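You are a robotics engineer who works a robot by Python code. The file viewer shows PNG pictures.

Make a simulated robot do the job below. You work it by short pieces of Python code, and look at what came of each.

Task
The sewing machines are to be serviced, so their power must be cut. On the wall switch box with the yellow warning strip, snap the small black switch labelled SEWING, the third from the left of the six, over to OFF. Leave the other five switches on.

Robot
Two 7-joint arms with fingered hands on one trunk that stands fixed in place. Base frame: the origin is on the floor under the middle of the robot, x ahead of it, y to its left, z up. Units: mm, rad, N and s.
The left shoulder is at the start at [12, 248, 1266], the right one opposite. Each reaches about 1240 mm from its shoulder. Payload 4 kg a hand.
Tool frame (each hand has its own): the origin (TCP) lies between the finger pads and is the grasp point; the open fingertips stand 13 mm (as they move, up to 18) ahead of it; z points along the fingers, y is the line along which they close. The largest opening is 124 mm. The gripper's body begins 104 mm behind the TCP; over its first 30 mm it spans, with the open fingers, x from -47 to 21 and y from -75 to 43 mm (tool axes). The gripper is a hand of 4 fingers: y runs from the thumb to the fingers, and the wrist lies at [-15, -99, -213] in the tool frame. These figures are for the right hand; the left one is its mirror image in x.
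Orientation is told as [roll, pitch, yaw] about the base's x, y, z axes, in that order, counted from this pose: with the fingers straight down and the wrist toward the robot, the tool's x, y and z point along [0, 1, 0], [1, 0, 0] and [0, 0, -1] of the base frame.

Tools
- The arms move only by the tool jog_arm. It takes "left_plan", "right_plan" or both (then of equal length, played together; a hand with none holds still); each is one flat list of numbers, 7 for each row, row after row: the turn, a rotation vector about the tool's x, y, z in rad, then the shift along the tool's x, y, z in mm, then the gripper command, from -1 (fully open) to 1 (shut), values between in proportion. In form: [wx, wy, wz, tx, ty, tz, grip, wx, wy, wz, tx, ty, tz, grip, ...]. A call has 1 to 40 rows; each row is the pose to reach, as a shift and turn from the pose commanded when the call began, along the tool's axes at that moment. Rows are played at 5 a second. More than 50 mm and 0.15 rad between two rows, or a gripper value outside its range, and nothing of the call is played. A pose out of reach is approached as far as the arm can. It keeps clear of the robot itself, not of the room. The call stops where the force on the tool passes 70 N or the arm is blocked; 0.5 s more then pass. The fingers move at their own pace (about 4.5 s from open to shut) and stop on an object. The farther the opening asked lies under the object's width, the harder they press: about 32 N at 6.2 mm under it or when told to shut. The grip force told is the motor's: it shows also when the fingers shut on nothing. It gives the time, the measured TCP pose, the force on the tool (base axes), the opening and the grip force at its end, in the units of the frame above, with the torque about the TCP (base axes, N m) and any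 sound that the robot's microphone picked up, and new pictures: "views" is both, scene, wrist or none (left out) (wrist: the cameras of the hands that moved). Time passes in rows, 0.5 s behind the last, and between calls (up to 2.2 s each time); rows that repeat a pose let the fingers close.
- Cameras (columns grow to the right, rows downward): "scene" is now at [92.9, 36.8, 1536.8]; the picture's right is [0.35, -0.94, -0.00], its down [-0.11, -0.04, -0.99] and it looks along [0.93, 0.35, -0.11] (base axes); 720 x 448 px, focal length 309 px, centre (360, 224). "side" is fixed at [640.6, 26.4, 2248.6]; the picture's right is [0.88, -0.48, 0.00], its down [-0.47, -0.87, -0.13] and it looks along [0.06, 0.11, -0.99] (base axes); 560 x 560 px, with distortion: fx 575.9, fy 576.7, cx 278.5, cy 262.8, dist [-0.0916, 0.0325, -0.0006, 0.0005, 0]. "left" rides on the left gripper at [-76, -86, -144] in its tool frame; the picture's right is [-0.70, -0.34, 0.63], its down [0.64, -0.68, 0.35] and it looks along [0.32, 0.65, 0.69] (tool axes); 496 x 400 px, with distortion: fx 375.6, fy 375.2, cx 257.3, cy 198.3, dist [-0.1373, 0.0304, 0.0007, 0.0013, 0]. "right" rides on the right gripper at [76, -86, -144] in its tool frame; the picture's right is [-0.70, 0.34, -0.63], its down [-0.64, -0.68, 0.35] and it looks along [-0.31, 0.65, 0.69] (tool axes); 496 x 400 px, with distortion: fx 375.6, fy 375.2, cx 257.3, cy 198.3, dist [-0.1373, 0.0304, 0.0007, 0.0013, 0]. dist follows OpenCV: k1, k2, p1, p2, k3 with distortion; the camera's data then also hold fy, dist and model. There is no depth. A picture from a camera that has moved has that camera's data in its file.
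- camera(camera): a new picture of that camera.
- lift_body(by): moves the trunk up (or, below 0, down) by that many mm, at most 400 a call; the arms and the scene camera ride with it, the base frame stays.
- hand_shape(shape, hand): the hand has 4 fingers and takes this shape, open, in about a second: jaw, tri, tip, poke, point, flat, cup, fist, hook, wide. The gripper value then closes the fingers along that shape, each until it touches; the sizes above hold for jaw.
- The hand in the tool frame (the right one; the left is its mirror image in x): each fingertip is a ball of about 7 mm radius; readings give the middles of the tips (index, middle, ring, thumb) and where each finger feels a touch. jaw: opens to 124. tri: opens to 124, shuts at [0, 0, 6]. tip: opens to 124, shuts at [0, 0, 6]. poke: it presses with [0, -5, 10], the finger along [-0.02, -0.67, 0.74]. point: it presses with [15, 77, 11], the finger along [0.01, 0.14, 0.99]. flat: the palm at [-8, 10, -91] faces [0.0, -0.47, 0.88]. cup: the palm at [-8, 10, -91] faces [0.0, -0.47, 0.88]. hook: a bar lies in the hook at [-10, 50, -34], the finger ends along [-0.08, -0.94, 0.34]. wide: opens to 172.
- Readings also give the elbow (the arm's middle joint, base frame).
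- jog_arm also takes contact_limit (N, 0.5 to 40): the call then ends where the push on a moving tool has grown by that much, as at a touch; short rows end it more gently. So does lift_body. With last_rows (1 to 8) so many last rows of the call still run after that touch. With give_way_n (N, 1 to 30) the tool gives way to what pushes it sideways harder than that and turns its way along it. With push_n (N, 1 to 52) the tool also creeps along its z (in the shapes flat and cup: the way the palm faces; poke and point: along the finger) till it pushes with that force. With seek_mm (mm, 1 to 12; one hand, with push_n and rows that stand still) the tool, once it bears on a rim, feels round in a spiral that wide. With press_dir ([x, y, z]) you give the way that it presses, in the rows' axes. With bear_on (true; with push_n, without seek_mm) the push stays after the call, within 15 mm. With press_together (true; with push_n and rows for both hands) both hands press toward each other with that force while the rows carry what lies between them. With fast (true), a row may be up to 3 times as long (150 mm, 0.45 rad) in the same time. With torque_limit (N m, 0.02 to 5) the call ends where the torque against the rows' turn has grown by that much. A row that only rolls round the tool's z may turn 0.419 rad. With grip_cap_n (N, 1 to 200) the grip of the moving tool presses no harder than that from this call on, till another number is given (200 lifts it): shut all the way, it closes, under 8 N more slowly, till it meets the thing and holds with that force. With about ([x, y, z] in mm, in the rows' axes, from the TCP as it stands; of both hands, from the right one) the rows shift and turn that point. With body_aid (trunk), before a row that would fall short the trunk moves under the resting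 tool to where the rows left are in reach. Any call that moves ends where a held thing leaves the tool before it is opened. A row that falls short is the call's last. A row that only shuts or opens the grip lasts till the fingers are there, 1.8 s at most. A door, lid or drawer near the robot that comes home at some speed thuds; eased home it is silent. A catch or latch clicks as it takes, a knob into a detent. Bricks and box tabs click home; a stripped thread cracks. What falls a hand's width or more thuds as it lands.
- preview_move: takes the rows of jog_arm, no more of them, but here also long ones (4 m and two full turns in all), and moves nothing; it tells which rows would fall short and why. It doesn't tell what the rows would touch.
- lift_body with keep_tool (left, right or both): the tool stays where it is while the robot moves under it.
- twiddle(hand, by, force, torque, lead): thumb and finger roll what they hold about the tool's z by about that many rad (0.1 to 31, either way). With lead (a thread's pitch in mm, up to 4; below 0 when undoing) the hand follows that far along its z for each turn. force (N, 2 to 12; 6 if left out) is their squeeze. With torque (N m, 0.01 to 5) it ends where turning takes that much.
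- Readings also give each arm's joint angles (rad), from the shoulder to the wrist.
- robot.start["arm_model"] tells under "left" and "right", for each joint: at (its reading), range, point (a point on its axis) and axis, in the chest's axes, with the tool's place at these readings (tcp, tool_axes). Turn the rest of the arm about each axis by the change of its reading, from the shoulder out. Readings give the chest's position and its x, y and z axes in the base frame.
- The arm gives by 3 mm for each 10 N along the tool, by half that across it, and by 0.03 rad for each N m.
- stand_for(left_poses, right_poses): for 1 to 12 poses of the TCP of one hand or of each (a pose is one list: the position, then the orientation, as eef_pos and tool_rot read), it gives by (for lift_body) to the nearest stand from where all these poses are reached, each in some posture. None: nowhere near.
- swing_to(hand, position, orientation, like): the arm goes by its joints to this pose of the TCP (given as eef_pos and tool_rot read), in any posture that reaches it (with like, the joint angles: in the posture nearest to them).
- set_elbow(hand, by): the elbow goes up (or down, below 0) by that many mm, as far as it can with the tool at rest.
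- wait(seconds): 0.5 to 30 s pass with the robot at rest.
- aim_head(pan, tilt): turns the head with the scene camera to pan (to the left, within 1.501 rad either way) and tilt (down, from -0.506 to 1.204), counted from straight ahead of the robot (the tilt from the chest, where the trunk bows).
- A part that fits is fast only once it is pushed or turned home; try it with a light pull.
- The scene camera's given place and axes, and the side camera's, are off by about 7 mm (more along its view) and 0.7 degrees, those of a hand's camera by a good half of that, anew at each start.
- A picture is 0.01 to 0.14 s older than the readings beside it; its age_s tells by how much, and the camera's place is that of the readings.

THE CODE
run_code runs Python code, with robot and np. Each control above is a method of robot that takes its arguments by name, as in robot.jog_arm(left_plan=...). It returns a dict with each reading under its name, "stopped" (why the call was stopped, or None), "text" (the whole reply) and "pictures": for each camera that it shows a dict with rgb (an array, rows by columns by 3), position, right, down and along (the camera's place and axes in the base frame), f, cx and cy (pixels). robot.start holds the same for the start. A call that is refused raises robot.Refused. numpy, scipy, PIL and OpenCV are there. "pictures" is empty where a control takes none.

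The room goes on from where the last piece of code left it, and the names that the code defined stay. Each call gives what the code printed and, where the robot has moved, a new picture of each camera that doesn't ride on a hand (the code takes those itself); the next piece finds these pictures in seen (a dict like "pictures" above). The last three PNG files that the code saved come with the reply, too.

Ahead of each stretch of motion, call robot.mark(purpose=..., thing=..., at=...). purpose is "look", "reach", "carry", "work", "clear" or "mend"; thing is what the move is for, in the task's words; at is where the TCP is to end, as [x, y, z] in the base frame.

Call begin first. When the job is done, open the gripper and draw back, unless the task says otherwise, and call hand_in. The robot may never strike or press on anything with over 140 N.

Request:
begin()

```text
The code runs in /workdir/runs/start0.
t: 0.0
left_eef_pos: [532.8, 343.6, 1493.8]
left_tool_rot: [-0.001, 0.002, 0.0]
left_wrist_force: [-0.4, -0.2, 0.1]
left_moment: [0.03, 0.0, 0.05]
left_opening: 123.6
left_grip_force: 0.0
left_shape: jaw
left_fingertips: [[-7.3, 69.2, 5.5], [8.9, 69.4, 5.0], [26.4, 70.7, 0.5], [1.0, -69.3, 0.6]]
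left_joint angles: [-0.033, 2.241, 0.637, 1.958, 1.99, -1.243, 0.742]
left_elbow: [58.4, 643.8, 1606.5]
right_eef_pos: [664.4, -129.3, 1490.2]
right_tool_rot: [-0.003, 0.002, 0.0]
right_wrist_force: [0.4, 0.1, -0.3]
right_moment: [0.0, 0.02, 0.0]
right_opening: 123.7
right_grip_force: 0.0
right_shape: jaw
right_fingertips: [[8.0, 68.9, 5.0], [-8.4, 68.6, 4.8], [-26.1, 69.5, 0.0], [0.4, -68.6, 0.1]]
right_joint angles: [2.306, 0.67, -1.639, 1.714, -1.513, 1.543, -2.1]
right_elbow: [334.3, -543.1, 1549.1]
trunk travel left (down, up): [-422.0, 56.0]
chest position: [-24.3, 0.7, 1265.2]
chest axes: [[0.9999, 0.0, -0.0118], [0.0, 1.0, -0.0011], [0.0118, 0.0011, 0.9999]]
head pan, tilt: [0.358, 0.101]
at 0 s; pictures: scene, side
```

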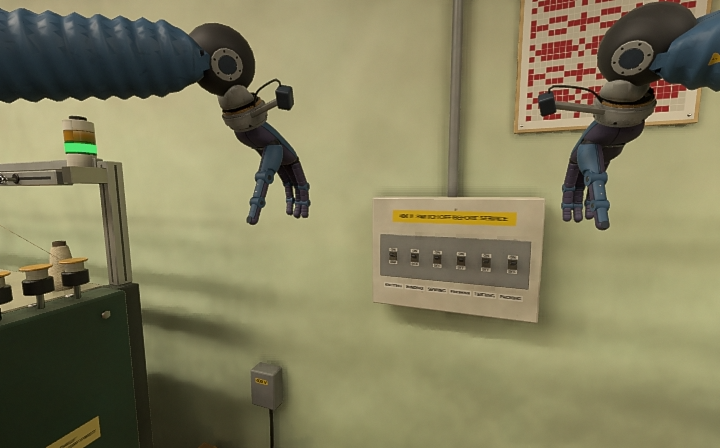

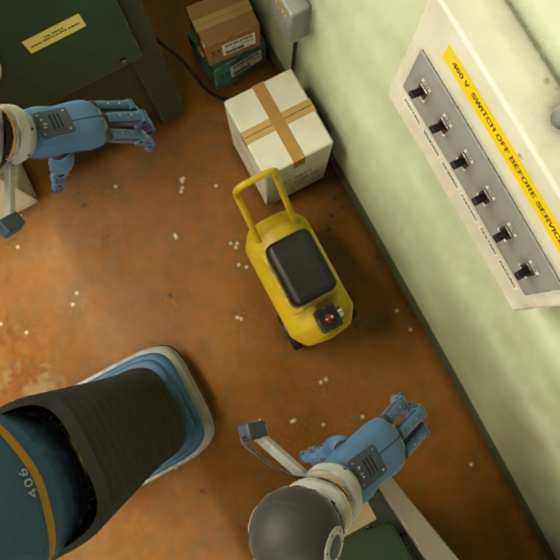

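```python
from PIL import Image
import cv2
print(robot.start.keys())
for k,p in robot.start['pictures'].items():
    print(k,{a:b for a,b in p.items() if a!='rgb'})
P=robot.start['pictures']
def crop(rgb,box,s,name):
    im=Image.fromarray(rgb).crop(box); im=im.resize((im.width*s,im.height*s),Image.BICUBIC); im.save(name)
crop(P['scene']['rgb'],(365,190,555,330),6,'a.png')
crop(P['side']['rgb'],(380,40,560,320),4,'b.png')
print(robot.start['arm_model'])
```

```text
dict_keys(['stopped', 'text', 't', 'left_eef_pos', 'left_tool_rot', 'left_wrist_force', 'left_moment', 'left_opening', 'left_grip_force', 'left_shape', 'left_fingertips', 'left_joint angles', 'left_elbow', 'right_eef_pos', 'right_tool_rot', 'right_wrist_force', 'right_moment', 'right_opening', 'right_grip_force', 'right_shape', 'right_fingertips', 'right_joint angles', 'right_elbow', 'trunk travel left (down, up)', 'chest position', 'chest axes', 'head pan, tilt', 'pictures', 'arm_model'])
scene {'position': array([  92.9,   36.8, 1536.8]), 'right': array([ 0.3508, -0.9365, -0.0031]), 'down': array([-0.1062, -0.0365, -0.9937]), 'along': array([ 0.9304,  0.3489, -0.1122]), 'f': 309.3, 'cx': 360.0, 'cy': 224.0, 'age_s': 0.041}
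right {'position': array([ 577.8,  -54. , 1633.6]), 'right': array([ 0.3385, -0.695 ,  0.6344]), 'down': array([-0.6816, -0.6458, -0.344 ]), 'along': array([ 0.6487, -0.316 , -0.6924]), 'f': 375.6, 'cx': 257.3, 'cy': 198.3, 'fy': 375.2, 'dist': array([-0.1373,  0.0304,  0.0007,  0.0013,  0.    ]), 'model': 'radial', 'age_s': 0.027}
left {'position': array([ 445.7,  268.7, 1640.8]), 'right': array([-0.3368, -0.6971, -0.6328]), 'down': array([-0.6819,  0.6442, -0.3466]), 'along': array([ 0.6493,  0.3148, -0.6924]), 'f': 375.6, 'cx': 257.3, 'cy': 198.3, 'fy': 375.2, 'dist': array([-0.1373,  0.0304,  0.0007,  0.0013,  0.    ]), 'model': 'radial', 'age_s': 0.031}
side {'position': array([ 640.6,   26.4, 2248.6]), 'right': array([ 0.8793, -0.4763,  0.    ]), 'down': array([-0.4723, -0.8721, -0.1282]), 'along': array([ 0.0611,  0.1127, -0.9917]), 'f': 575.9, 'cx': 278.5, 'cy': 262.8, 'fy': 576.7, 'dist': array([-0.0916,  0.0325, -0.0006,  0.0005,  0.    ]), 'model': 'radial', 'age_s': 0.025}
{'left': {'at': [-0.03351, 2.24135, 0.63792, 1.95791, 1.99037, -1.24337, 0.74089], 'range': [[-1.15192, 2.96706], [-0.40143, 2.56563], [-2.56563, 2.56563], [0.03491, 2.51327], [-2.86234, 2.86234], [-2.00713, 2.00713], [-3.00197, 3.00197]], 'point': [[36.0, 161.3, 2.2], [36.0, 246.6, 2.3], [38.9, 368.7, 99.3], [75.7, 640.1, 341.9], [202.8, 563.4, 395.7], [447.4, 355.0, 452.5], [481.1, 355.0, 409.1]], 'axis': [[0.0, -1.0, -0.0011], [0.9995, 0.0, -0.0304], [-0.0189, -0.7828, -0.622], [0.576, 0.4999, -0.6467], [-0.7496, 0.6387, -0.174], [-0.5325, -0.7379, -0.4147], [-0.6133, -0.0012, 0.7898]], 'slides': [False, False, False, False, False, False, False], 'tcp': [549.6, 340.3, 240.7], 'tool_axes': [[-0.0008, 1.0, 0.0009], [0.9999, 0.0008, 0.0145], [0.0145, 0.001, -0.9999]]}, 'right': {'at': [2.30558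, 0.66933, -1.63834, 1.71374, -1.51285, 1.54322, -2.09998], 'range': [[-1.15192, 2.96706], [-0.40143, 2.56563], [-2.56563, 2.56563], [0.03491, 2.51327], [-2.86234, 2.86234], [-2.00713, 2.00713], [-3.00197, 3.00197]], 'point': [[36.0, -164.2, 1.8], [36.0, -249.5, 1.7], [126.5, -346.4, 83.9], [356.1, -543.9, 289.2], [443.6, -429.8, 354.5], [579.3, -148.3, 448.7], [613.0, -148.2, 405.2]], 'axis': [[0.0, -1.0, -0.0011], [0.6728, 0.0008, -0.7399], [0.5802, -0.6211, 0.5269], [-0.6402, 0.0521, 0.7664], [0.4157, 0.8625, 0.2886], [-0.682, 0.5055, -0.5285], [0.613, 0.001, -0.7901]], 'slides': [False, False, False, False, False, False, False], 'tcp': [681.3, -133.0, 236.9], 'tool_axes': [[0.0, 1.0, 0.0012], [0.9999, 0.0, 0.014], [0.014, 0.0012, -0.9999]]}}
at 0 s; pictures: a.png, b.png
```

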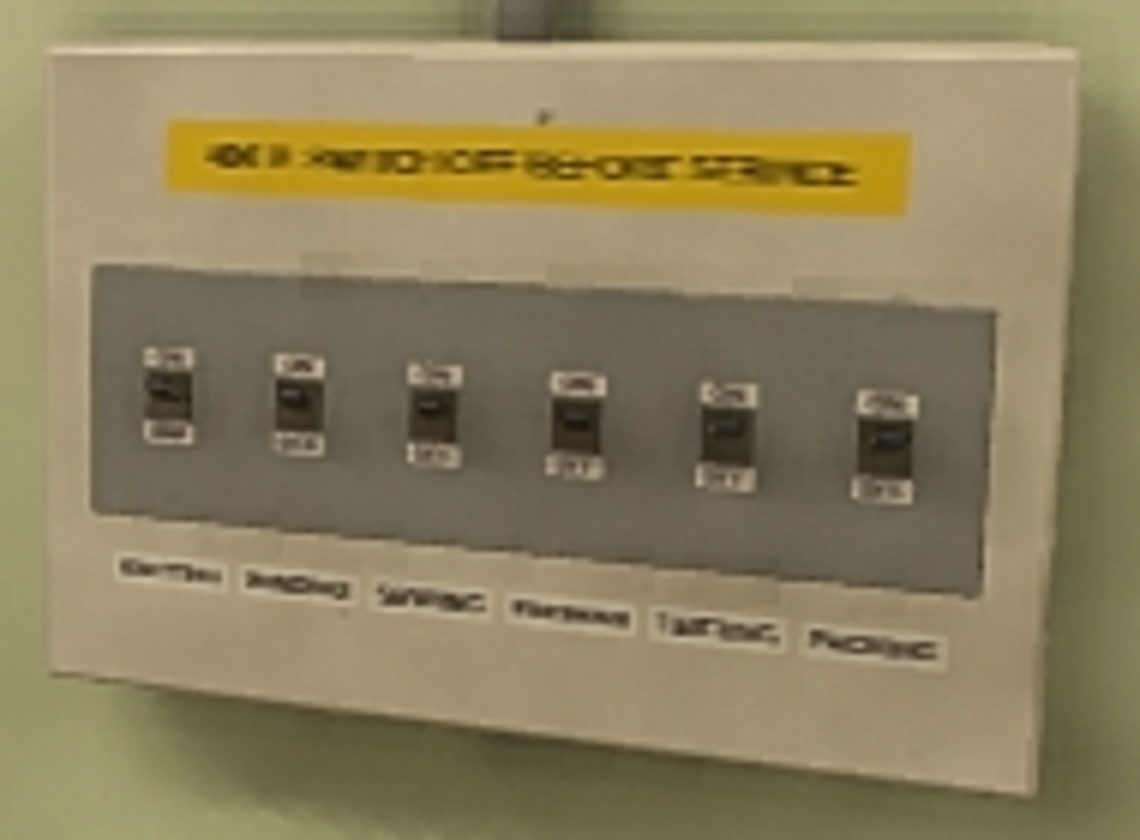

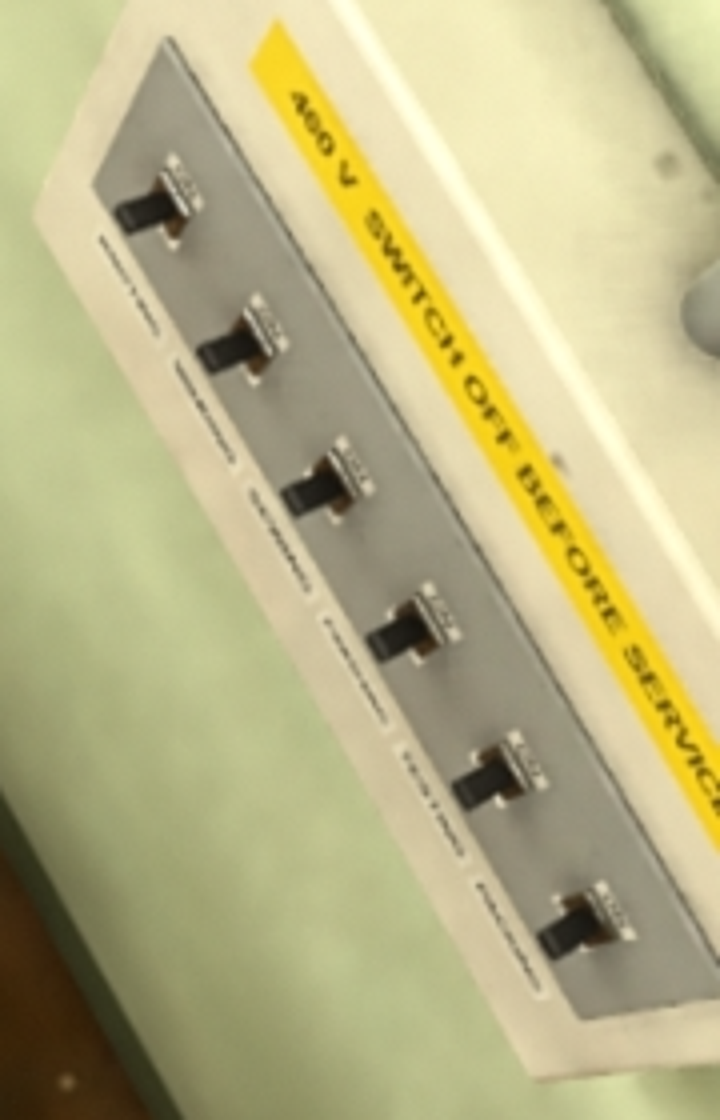

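```python
def ray(p,uv):
    K=np.array([[p['f'],0,p['cx']],[0,p.get('fy',p['f']),p['cy']],[0,0,1.]])
    d=np.array(p.get('dist',np.zeros(5)),float)
    xy=cv2.undistortPoints(np.array([[uv]],float),K,d)[0,0]
    v=xy[0]*p['right']+xy[1]*p['down']+p['along']
    return np.array(p['position'],float),v/np.linalg.norm(v)
def proj(p,X):
    K=np.array([[p['f'],0,p['cx']],[0,p.get('fy',p['f']),p['cy']],[0,0,1.]])
    d=np.array(p.get('dist',np.zeros(5)),float)
    X=np.atleast_2d(X)-p['position']
    C=np.stack([X@p['right'],X@p['down'],X@p['along']],1)
    return cv2.projectPoints(C,np.zeros(3),np.zeros(3),K,d)[0][:,0]
def tri(rs):
    A=np.zeros((3,3));b=np.zeros(3)
    for o,v in rs:
        M=np.eye(3)-np.outer(v,v);A+=M;b+=M@o
    X=np.linalg.solve(A,b)
    return X,[round(float(np.linalg.norm(np.cross(X-o,v))),1) for o,v in rs]
sc=lambda x,y:(365+(x+.5)/6-.5,190+(y+.5)/6-.5)
sd=lambda x,y:(380+(x+.5)/4-.5,40+(y+.5)/4-.5)
pairs={'t1':((161,386),(124,215)),'t2':((291,396),(207,355)),'t3':((429,406),(291,498)),'t4':((575,418),(376,645)),'t5':((725,428),(462,793)),'t6':((888,438),(549,941)),
'gTL':((92,264),(167,37)),'gBL':((91,511),(94,183)),'gBR':((979,598),(582,1020)),'bBL':((49,673),(33,214)),'bBR':((1034,795),(535,1078)),'yTL':((168,119),(278,19)),'yBL':((166,191),(250,65))}
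np.set_printoptions(precision=3,suppress=True)
T={}
for k,(a,b) in pairs.items():
    X,e=tri([ray(P['scene'],sc(*a)),ray(P['side'],sd(*b))]);T[k]=X;print(k,X.round(1),e)
Image.fromarray(P['right']['rgb']).save('r.png');Image.fromarray(P['left']['rgb']).save('l.png')
```

```text
t1 [1030.1  279.9 1331.9] [2.3, 2.3]
t2 [1029.5  210.5 1331.8] [2.6, 2.6]
t3 [1028.9  140.8 1332. ] [2.7, 2.7]
t4 [1028.3   70.8 1331.5] [2.9, 2.9]
t5 [1027.8    1.9 1332.2] [3.9, 3.9]
t6 [1027.8  -67.6 1333.1] [3.5, 3.5]
gTL [1059.2  324.1 1390.3] [5.1, 5.1]
gBL [1059.5  324.4 1251.6] [4.8, 4.8]
gBR [1056.7 -113.1 1253.1] [3.6, 3.6]
bBL [1065.4  352.2 1152.9] [3.4, 3.4]
bBR [1061.4 -140.6 1158.2] [2.4, 2.4]
yTL [1060.2  283.1 1470.7] [4.3, 4.3]
yBL [1061.6  284.3 1431.8] [4.2, 4.2]
at 0 s; pictures: r.png, l.png
```

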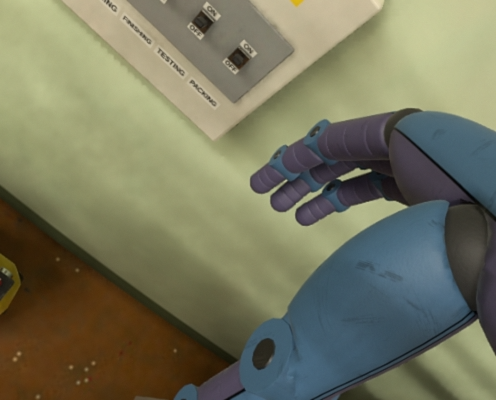

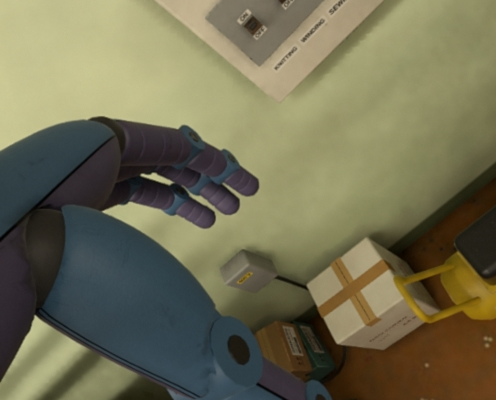

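```python
crop(P['right']['rgb'],(80,0,320,150),5,'r.png')
crop(P['left']['rgb'],(180,0,380,110),6,'l.png')
crop(P['side']['rgb'],(435,135,495,195),16,'b.png')
for k in ['t5','t6','gBR','bBR']: print(k,(proj(P['right'],T[k])+.5-[80,0])*5-.5)
for k in ['t1','gBL','bBL']: print(k,(proj(P['left'],T[k])+.5-[180,0])*6-.5)
```

```text
t5 [[597.792  98.612]]
t6 [[783.811 285.012]]
gBR [[768.869 500.963]]
bBR [[672.222 687.145]]
t1 [[433.329 153.021]]
gBL [[468.91  393.497]]
bBL [[588.247 611.661]]
at 0 s; pictures: r.png, l.png, b.png
```

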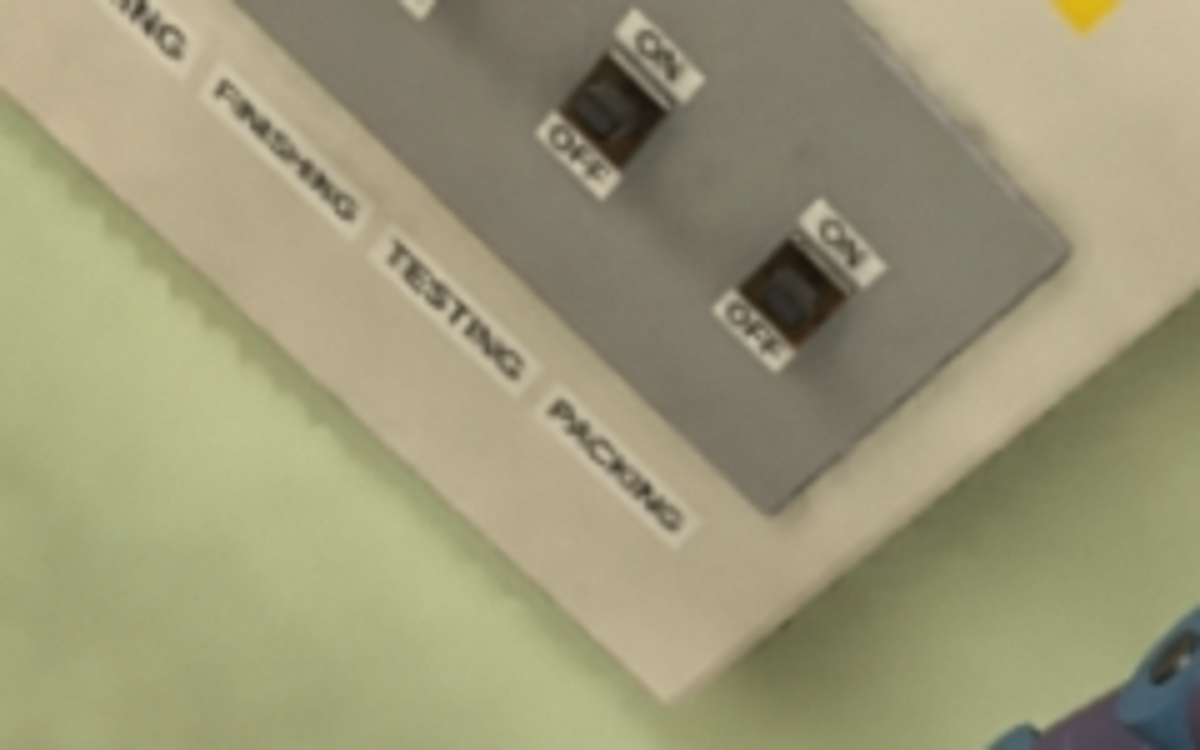

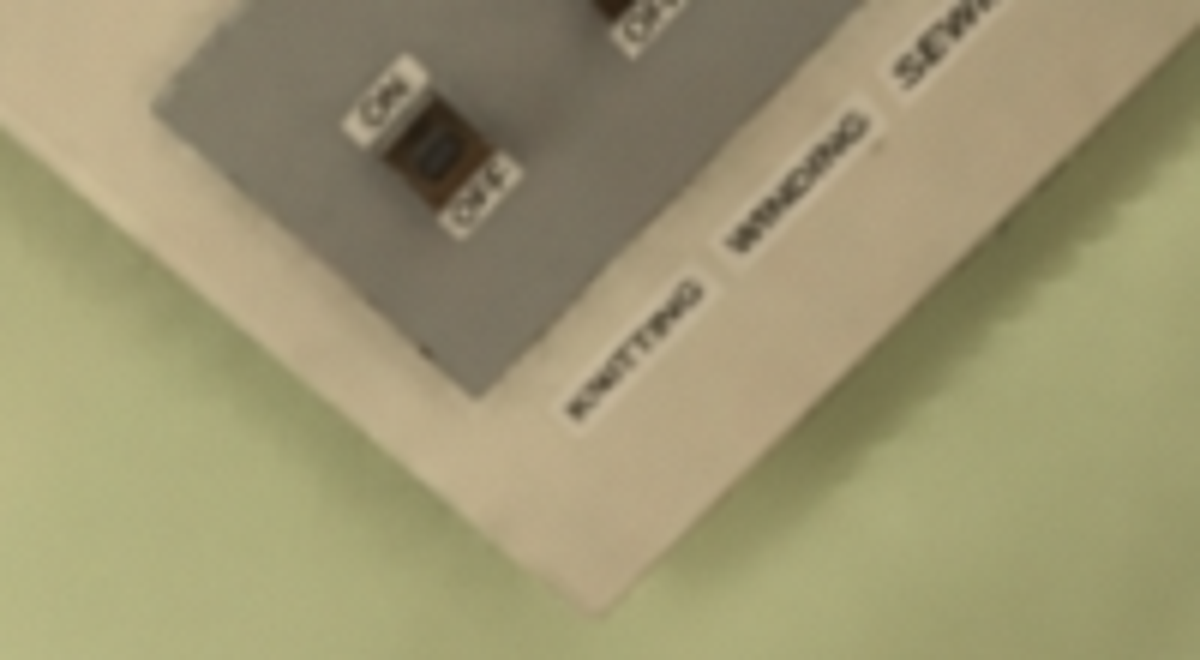

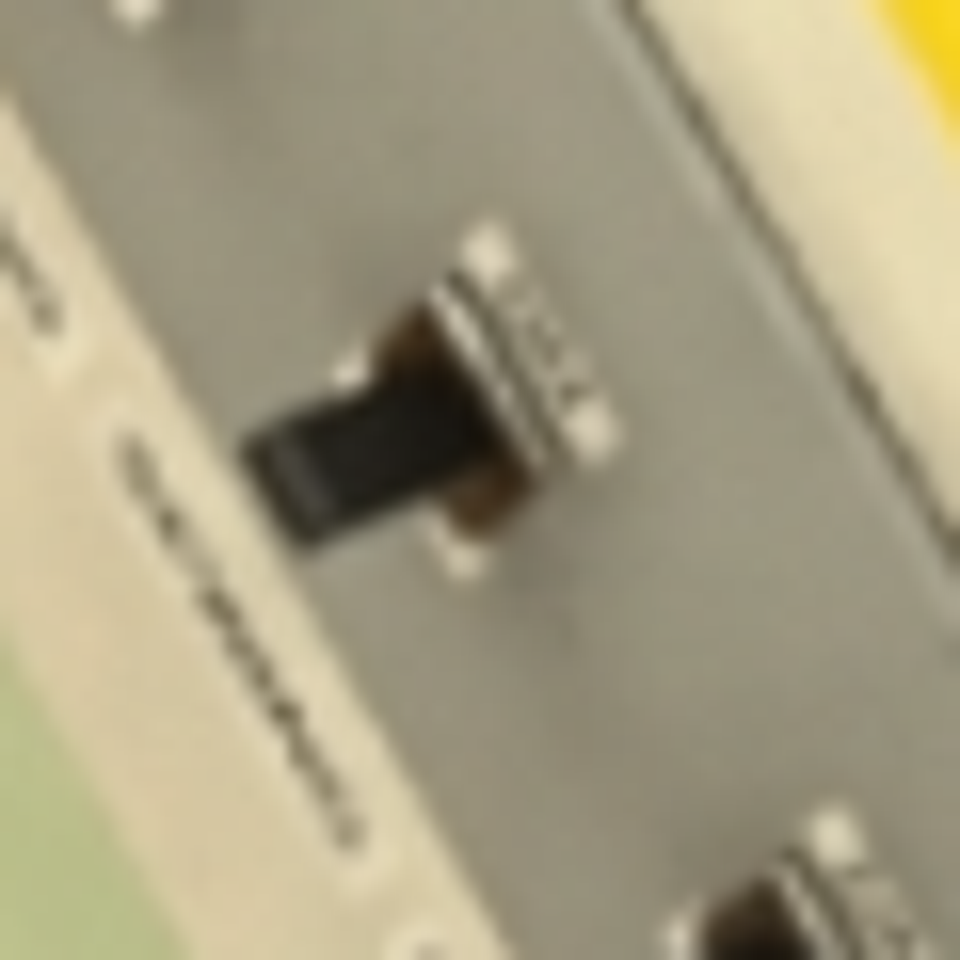

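```python
from scipy.spatial.transform import Rotation as Rot
R0=np.array([[0,1,0],[1,0,0],[0,0,-1.]]).T
def Rof(rpy): return Rot.from_euler('xyz',rpy).as_matrix()@R0
rr=lambda x,y:(80+(x+.5)/5-.5,(y+.5)/5-.5)
ll=lambda x,y:(180+(x+.5)/6-.5,(y+.5)/6-.5)
for k,cam,uv in [('t5','right',rr(598,111)),('t6','right',rr(786,297)),('gBR','right',rr(769,515)),('t1','left',ll(438,156)),('gBL','left',ll(476,400))]:
    a,b=pairs[k]
    print(k,*tri([ray(P['scene'],sc(*a)),ray(P['side'],sd(*b)),ray(P[cam],uv)]))
def rows_to(p0,Ra,p1,Rb,n,grip=-1,ease=True):
    w=Rot.from_matrix(Ra.T@Rb).as_rotvec(); t=Ra.T@(np.array(p1)-np.array(p0))
    out=[]
    for i in range(1,n+1):
        s=i/n
        if ease: s=0.5-0.5*np.cos(np.pi*s)
        out+=list(w*s)+list(t*s)+[grip]
    return [float(v) for v in out]
S=robot.start
Rw=Rof([0,np.radians(-48),0])
tipL=np.array([-15,76,4.])
pre_tip=np.array([975,141,1362.])
pre=pre_tip-Rw@tipL
print(Rw,pre,Rw@[0,.14,.99])
plan=rows_to(S['left_eef_pos'],Rof(S['left_tool_rot']),pre,Rw,17)
print(robot.preview_move(left_plan=plan)['text'])
end=np.array([1036,141,1320.])-Rw@tipL
print(robot.preview_move(left_plan=plan+rows_to(S['left_eef_pos'],Rof(S['left_tool_rot']),end,Rw,1))['text'])
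```

```text
t5 [1027.818    1.122 1331.028] [4.7, 3.2, 2.0]
t6 [1027.747  -68.588 1332.257] [4.5, 2.7, 2.1]
gBR [1056.166 -114.214 1251.92 ] [4.8, 2.7, 2.9]
t1 [1029.996  279.822 1331.324] [2.5, 2.1, 0.9]
gBL [1059.32   324.511 1250.348] [5.1, 4.7, 1.8]
[[ 0.     0.669  0.743]
 [ 1.     0.     0.   ]
 [ 0.     0.743 -0.669]] [ 921.173  156.    1308.198] [ 0.829  0.    -0.558]
every row is in reach
left fingertips at the last pose, as now bent (base frame): [[970.0, 147.0, 1360.0], [970.0, 164.0, 1360.0], [967.0, 181.0, 1364.0], [875.0, 155.0, 1260.0]]
every row is in reach
left fingertips at the last pose, as now bent (base frame): [[1031.0, 147.0, 1318.0], [1031.0, 164.0, 1318.0], [1028.0, 181.0, 1322.0], [936.0, 155.0, 1218.0]]
at 0 s; pictures: scene, side
```

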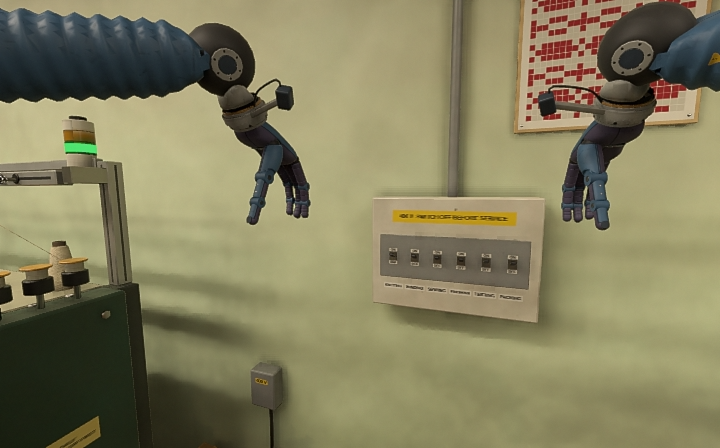

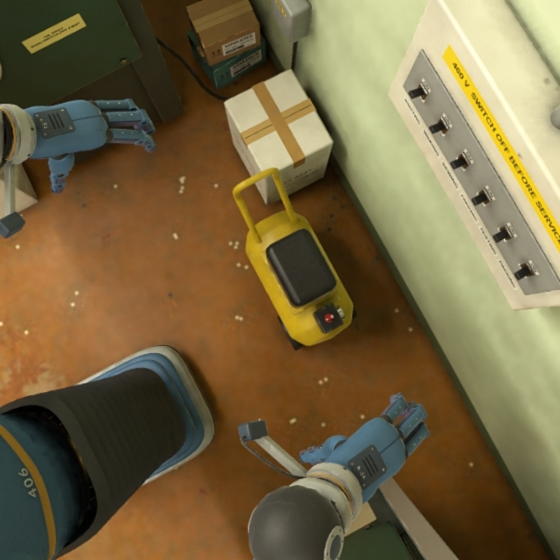

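```python
robot.mark(purpose="reach",thing="SEWING switch",at=[float(v) for v in pre])
r=robot.hand_shape(shape='point',hand='left')
print(r['left_fingertips'],r['left_eef_pos'],r['left_tool_rot'])
tipL=np.array(r['left_fingertips'][0])
pre=pre_tip-Rw@tipL
plan=rows_to(r['left_eef_pos'],Rof(r['left_tool_rot']),pre,Rw,17)
r=robot.jog_arm(left_plan=plan,views='both')
print(r['text'])
Q=r['pictures']
crop(Q['left']['rgb'],(0,0,496,400),2,'l.png')
```

```text
[[-14.7, 77.9, 3.0], [9.1, -12.7, -62.9], [23.6, -13.6, -73.2], [-22.2, 51.9, -31.4]] [532.7, 343.5, 1494.1] [-0.001, 0.003, 0.002]
t: 6.2
left_eef_pos: [920.0, 154.6, 1310.6]
left_tool_rot: [0.005, -0.834, -0.002]
left_wrist_force: [-0.1, -0.1, -0.8]
left_moment: [0.01, -0.03, 0.0]
left_opening: 116.1
left_grip_force: 0.0
left_shape: point
left_fingertips: [[-15.3, 75.6, 4.2], [9.6, -10.5, -70.2], [22.7, -14.8, -76.5], [-20.1, 48.3, -30.2]]
left_joint angles: [-0.948, 2.527, 0.963, 1.765, 0.353, -0.934, 1.861]
left_elbow: [385.2, 520.9, 1504.5]
right_eef_pos: [665.2, -130.8, 1490.4]
right_tool_rot: [-0.003, 0.002, 0.0]
right_wrist_force: [1.0, -0.6, -0.3]
right_moment: [-0.03, 0.02, -0.02]
right_opening: 123.7
right_grip_force: 0.1
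right_shape: jaw
right_fingertips: [[8.0, 68.9, 5.0], [-8.4, 68.6, 4.8], [-26.1, 69.5, 0.0], [0.4, -68.6, 0.1]]
right_joint angles: [2.307, 0.67, -1.637, 1.717, -1.511, 1.546, -2.098]
right_elbow: [335.5, -542.1, 1551.9]
left joints allow a turn about the tool's z of: [0.873, -0.524]
trunk travel left (down, up): [-422.0, 56.0]
chest position: [-22.1, 0.6, 1264.3]
chest axes: [[0.9999, 0.0, -0.0134], [0.0, 1.0, 0.0], [0.0134, 0.0, 0.9999]]
head pan, tilt: [0.358, 0.101]
at 6 s; pictures: scene, side, l.png
```

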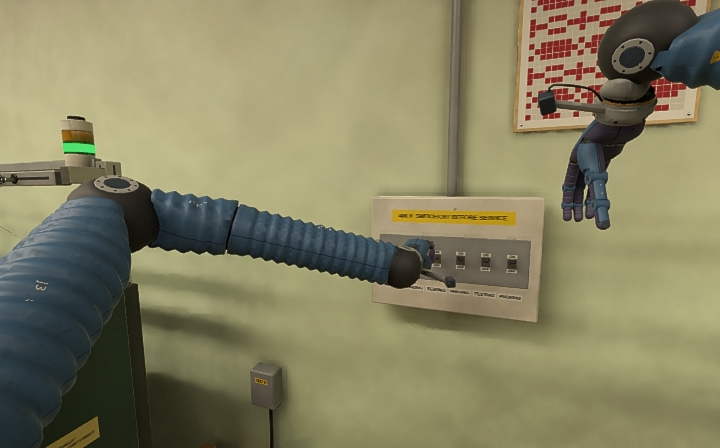

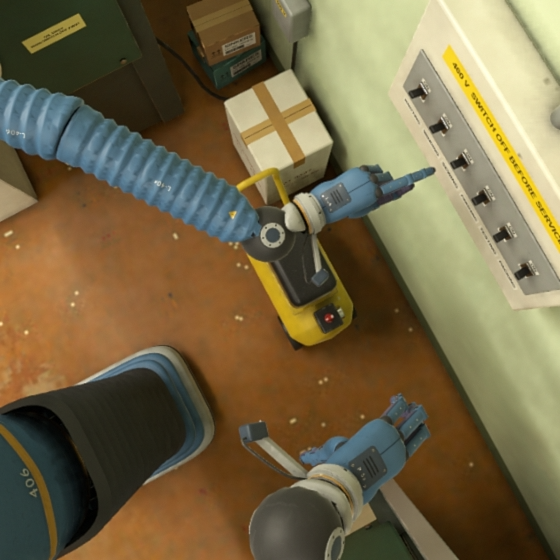

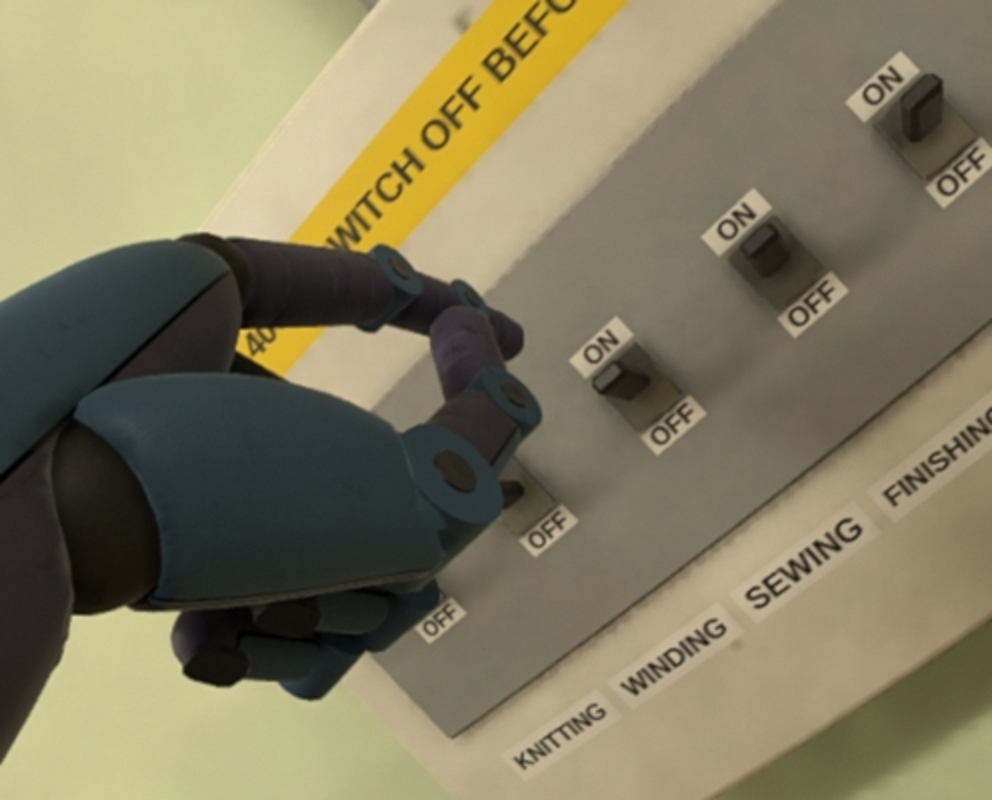

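```python
def tips(r): return np.array(r['left_eef_pos'])+np.array(r['left_fingertips'])@Rof(r['left_tool_rot']).T
tp=tips(r);print(tp)
Lc=robot.camera(camera='left')['pictures']['left']; Sd=seen['side']
print(Lc['position'])
def cropm(p,box,s,name,pts=()):
    im=Image.fromarray(p['rgb']).crop(box); im=np.array(im.resize((im.width*s,im.height*s),Image.BICUBIC))
    im=(255*(im/255.)**0.75).astype(np.uint8)
    for X in pts:
        u=(proj(p,X)[0]+.5-box[:2])*s-.5; print(name,np.round(X,1),u)
        cv2.drawMarker(im,tuple(int(round(v)) for v in u),(255,0,0),cv2.MARKER_CROSS,12,1)
    Image.fromarray(im).save(name)
cropm(Lc,(220,80,440,240),5,'l.png',[tp[0],T['t3'],T['t4']])
cropm(Sd,(400,130,500,210),10,'b.png',[tp[0],T['t3'],T['t4']])
```

```text
[[ 973.934  139.213 1363.718]
 [ 860.937  163.967 1350.024]
 [ 853.359  177.051 1351.116]
 [ 930.121  134.329 1366.596]]
[ 755.6   78.4 1344.1]
l.png [ 973.9  139.2 1363.7] [170.337 433.703]
l.png [1028.9  140.8 1332. ] [400.772 553.034]
l.png [1028.3   70.8 1331.5] [768.563 228.845]
b.png [ 973.9  139.2 1363.7] [291.735 437.564]
b.png [1028.9  140.8 1332. ] [519.429 332.217]
b.png [1028.3   70.8 1331.5] [731.839 698.164]
at 6 s; pictures: l.png, b.png
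```

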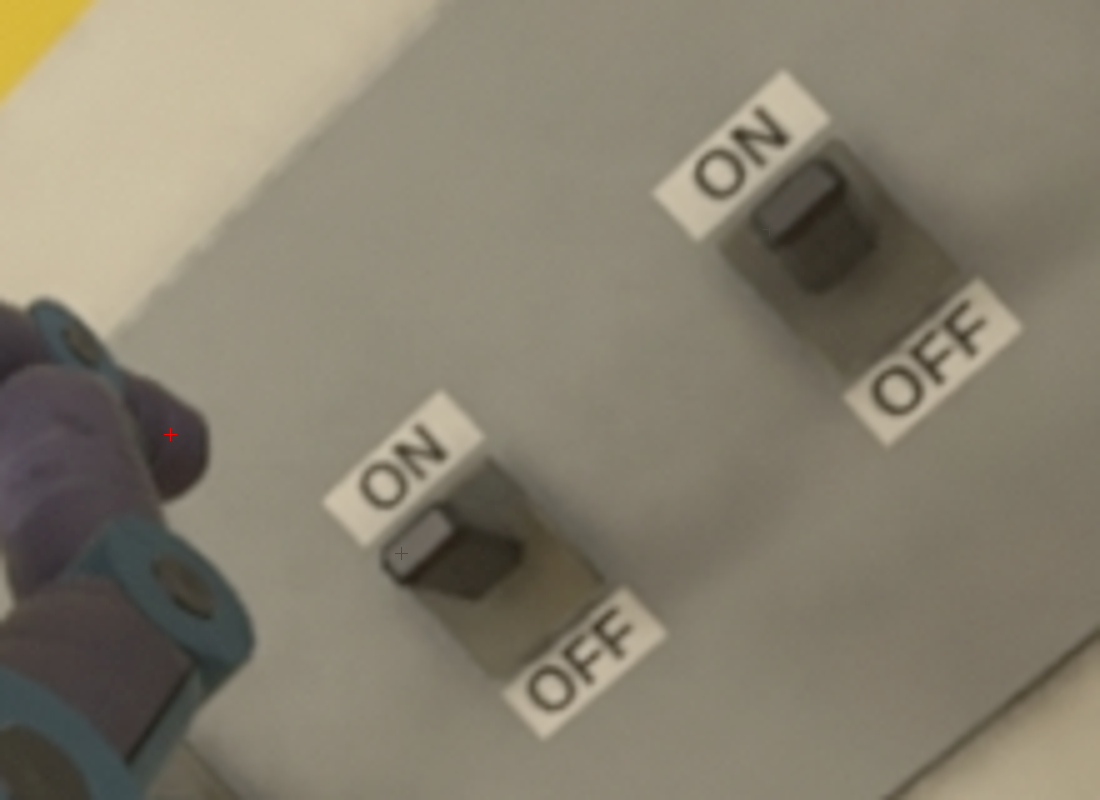

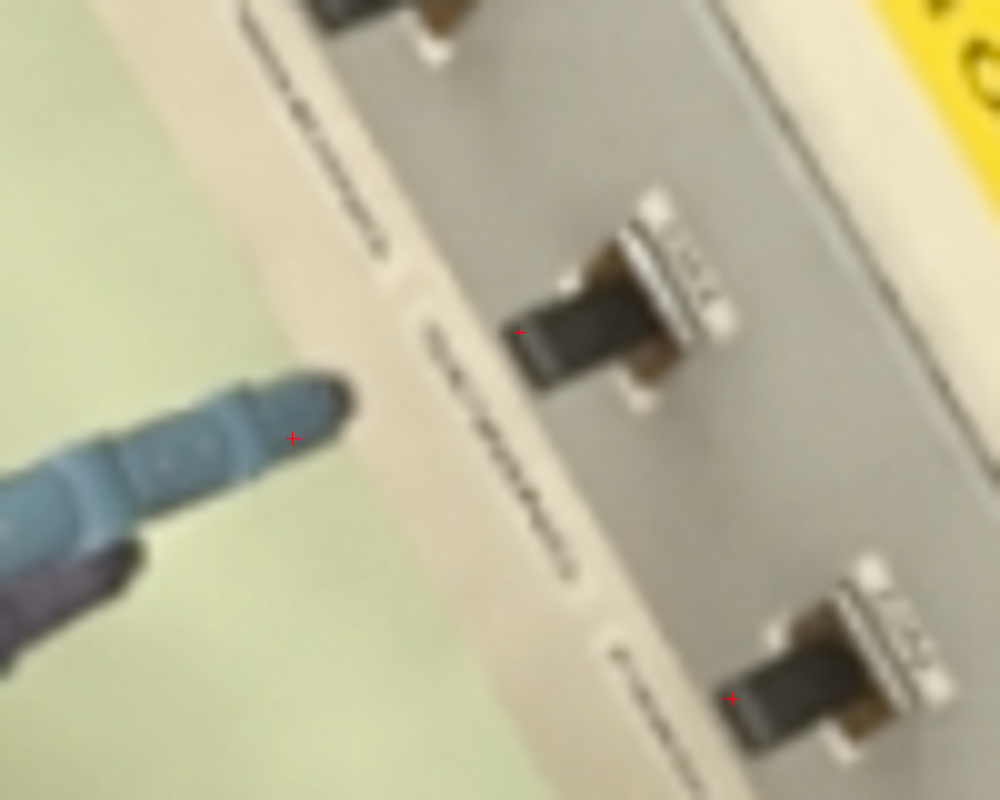

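```python
l2=lambda x,y:np.array((220+(x+.5)/5-.5,80+(y+.5)/5-.5))
s2=lambda x,y:np.array((400+(x+.5)/10-.5,130+(y+.5)/10-.5))
F,e=tri([ray(Lc,l2(156,443)),ray(Sd,s2(318,405))]);print('finger',F,e,tp[0])
G,e=tri([ray(Lc,l2(418,543)),ray(Sd,s2(526,358))]);print('t3',G,e,'rel',G-F+tp[0])
G4,e=tri([ray(Lc,l2(798,200)),ray(Sd,s2(738,722))]);print('t4',G4,e)
dl=proj(Lc,tp[0])[0]-l2(156,443); ds=proj(Sd,tp[0])[0]-s2(318,405)
for nm,a,b in [('t3',(418,543),(526,358)),('t4',(798,200),(738,722)),('ON3',(404,468),(686,263)),('ON4',(742,155),(903,628))]:
    print(nm,'both corr',*tri([ray(Lc,l2(*a)+dl),ray(Sd,s2(*b)+ds)]),' side corr',*tri([ray(Lc,l2(*a)),ray(Sd,s2(*b)+ds)]))
# hand camera alone, two stands
print('gBL',*tri([ray(Lc,(453/2,737/2)),ray(P['left'],ll(476,400))]))
print('OFF1',*tri([ray(Lc,(440/2,621/2)),ray(P['left'],ll(480,196))]))
print('t5',*tri([ray(Lc,(921/2,92/2)),ray(P['right'],rr(598,111))]))
print('ON5',*tri([ray(Lc,(882/2,86/2)),ray(P['right'],rr(659,56))]))
def onx(p,uv,x):
    o,v=ray(p,uv);return o+v*(x-o[0])/v[0]
for x in (1022,1026,1030): print(x,onx(Lc,l2(418,543),x),onx(Lc,l2(418,543)+dl,x),onx(Lc,l2(798,200),x))
for x in (1050,1054,1058): print(x,onx(Lc,l2(404,468),x),onx(Lc,l2(584,662),x),onx(Lc,l2(742,155),x),onx(Lc,l2(933,361),x))
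```

```text
finger [ 979.939  142.341 1364.628] [0.7, 0.7] [ 973.934  139.213 1363.718]
t3 [1027.751  137.042 1331.452] [0.5, 0.5] rel [1021.746  133.914 1330.542]
t4 [1027.002   66.033 1331.862] [0.8, 0.8]
t3 both corr [1021.1    133.744 1331.399] [0.1, 0.1]  side corr [1020.704  134.889 1331.77 ] [1.1, 1.1]
t4 both corr [1020.336   63.795 1331.782] [0.4, 0.4]  side corr [1020.306   64.886 1332.068] [0.7, 0.7]
ON3 both corr [1049.472  133.578 1340.377] [0.5, 0.5]  side corr [1049.059  134.843 1340.78 ] [0.8, 0.8]
ON4 both corr [1048.918   63.802 1340.986] [0.5, 0.5]  side corr [1048.858   65.012 1341.325] [0.8, 0.8]
gBL [1060.278  324.909 1246.424] [1.0, 1.0]
OFF1 [1055.836  280.196 1296.835] [1.0, 1.0]
t5 [1020.759   -2.241 1333.057] [1.5, 1.5]
ON5 [1046.463   -2.153 1342.503] [1.2, 1.2]
1022 [1022.     136.328 1331.729] [1022.     133.85  1331.355] [1022.      65.522 1332.038]
1026 [1026.     137.198 1331.543] [1026.     134.682 1331.163] [1026.      65.329 1331.857]
1030 [1030.     138.068 1331.358] [1030.     135.515 1330.972] [1030.      65.136 1331.675]
1050 [1050.     135.865 1340.793] [1050.     135.585 1298.745] [1050.      65.713 1341.361] [1050.      65.378 1299.342]
1054 [1054.     136.645 1340.748] [1054.     136.362 1298.129] [1054.      65.541 1341.323] [1054.      65.201 1298.734]
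1058 [1058.     137.426 1340.703] [1058.     137.139 1297.513] [1058.      65.369 1341.286] [1058.      65.024 1298.125]
at 6 s; pictures: none, as the robot has not moved
```

```python
d=np.array([1028,134.5,1351])-tp[0]
robot.mark(purpose="reach",thing="SEWING switch",at=[float(v) for v in np.array(r['left_eef_pos'])+d])
r=robot.jog_arm(left_plan=rows_to(np.zeros(3),Rw,d,Rw,6),contact_limit=5,views='both')
print(r['stopped'],r['left_wrist_force'],r['left_fingertips']);tp=tips(r);print(tp)
Lc2=r['pictures']['left'];Sd2=robot.camera(camera='side')['pictures']['side']
cropm(Lc2,(180,100,400,260),5,'l.png',[tp[0],[1022,135,1331.5]])
cropm(Sd2,(410,125,510,205),10,'b.png',[tp[0]])
```

```text
None [-0.1, 1.4, 0.4] [[-15.3, 75.6, 4.2], [9.6, -10.5, -70.2], [22.7, -14.8, -76.5], [-20.1, 48.3, -30.2]]
[[1028.334  134.113 1349.318]
 [ 915.337  158.867 1335.624]
 [ 907.759  171.951 1336.716]
 [ 984.521  129.229 1352.196]]
l.png [1028.3  134.1 1349.3] [376.092 343.446]
l.png [1022.   135.  1331.5] [459.994 466.341]
b.png [1028.3  134.1 1349.3] [468.773 387.056]
at 9 s; pictures: scene, side, l.png, b.png
```

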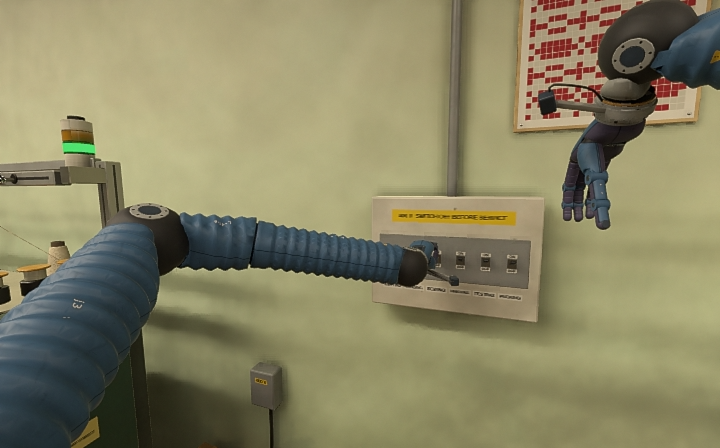

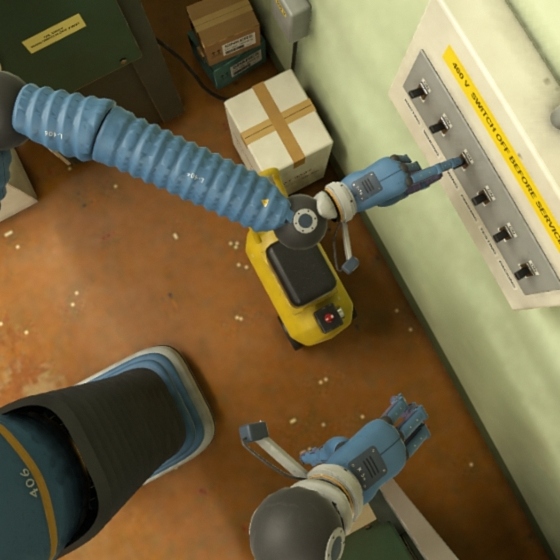

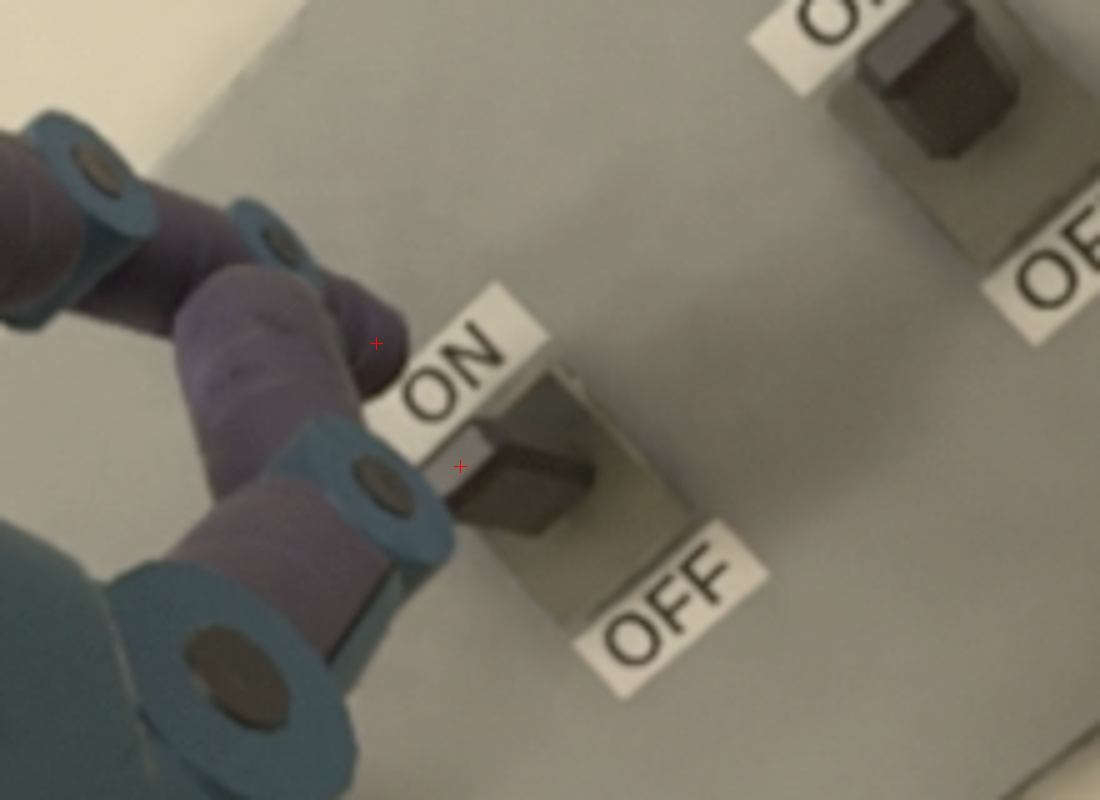

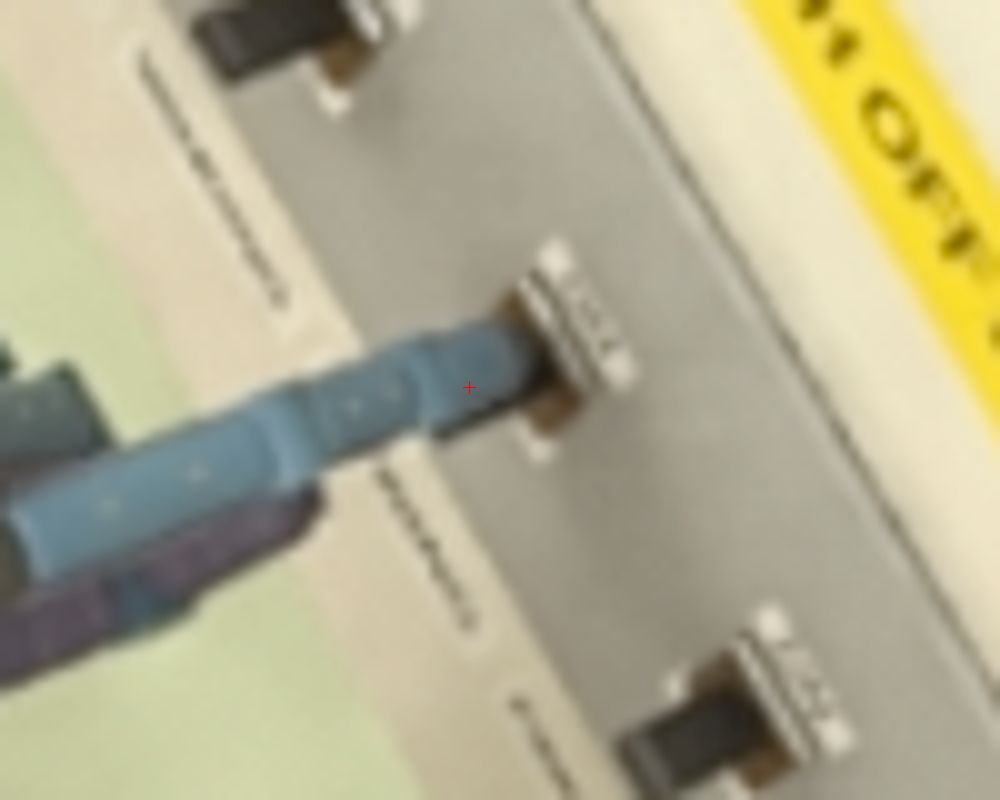

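```python
d=np.array([0,0,-26.])
robot.mark(purpose="work",thing="SEWING switch",at=[float(v) for v in np.array(r['left_eef_pos'])+d])
r=robot.jog_arm(left_plan=rows_to(np.zeros(3),Rw,d,Rw,7,ease=False),contact_limit=18,views='both')
print(r['text']);tp=tips(r);print(tp)
Lc3=r['pictures']['left'];Sd3=robot.camera(camera='side')['pictures']['side']
cropm(Lc3,(160,40,420,240),4,'l.png',[tp[0]])
cropm(Sd3,(410,125,510,205),10,'b.png',[tp[0]])
```

```text
t: 11.0
left_eef_pos: [974.9, 149.6, 1270.1]
left_tool_rot: [0.005, -0.834, -0.004]
left_wrist_force: [0.5, -0.4, -0.2]
left_moment: [0.01, -0.03, -0.01]
left_opening: 0.2
left_grip_force: 0.0
left_shape: point
left_fingertips: [[-15.7, 75.7, 5.6], [9.6, -10.5, -70.2], [22.7, -14.8, -76.5], [-20.1, 48.3, -30.2]]
left_joint angles: [-1.105, 2.555, 1.063, 1.627, 0.286, -0.897, 1.815]
left_elbow: [423.0, 511.0, 1446.9]
right_eef_pos: [665.5, -130.9, 1490.2]
right_tool_rot: [-0.003, 0.002, 0.0]
right_wrist_force: [-0.3, -0.3, -0.5]
right_moment: [-0.03, 0.03, -0.02]
right_opening: 123.7
right_grip_force: 0.0
right_shape: jaw
right_fingertips: [[8.0, 68.9, 5.0], [-8.4, 68.6, 4.8], [-26.1, 69.5, 0.0], [0.4, -68.6, 0.1]]
right_joint angles: [2.309, 0.67, -1.637, 1.719, -1.511, 1.546, -2.098]
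right_elbow: [333.1, -544.6, 1547.8]
left joints allow a turn about the tool's z of: [0.873, 0.0]
trunk travel left (down, up): [-422.0, 56.0]
chest position: [-21.6, 0.5, 1264.2]
chest axes: [[0.9999, 0.0, -0.0139], [0.0, 1.0, 0.0001], [0.0139, -0.0001, 0.9999]]
head pan, tilt: [0.358, 0.101]
heard: click
[[1029.907  133.708 1322.35 ]
 [ 915.856  159.085 1309.524]
 [ 908.304  172.184 1310.616]
 [ 984.98   129.309 1326.096]]
l.png [1029.9  133.7 1322.3] [380.652 504.346]
b.png [1029.9  133.7 1322.3] [429.242 432.795]
at 11 s; pictures: scene, side, l.png, b.png
```

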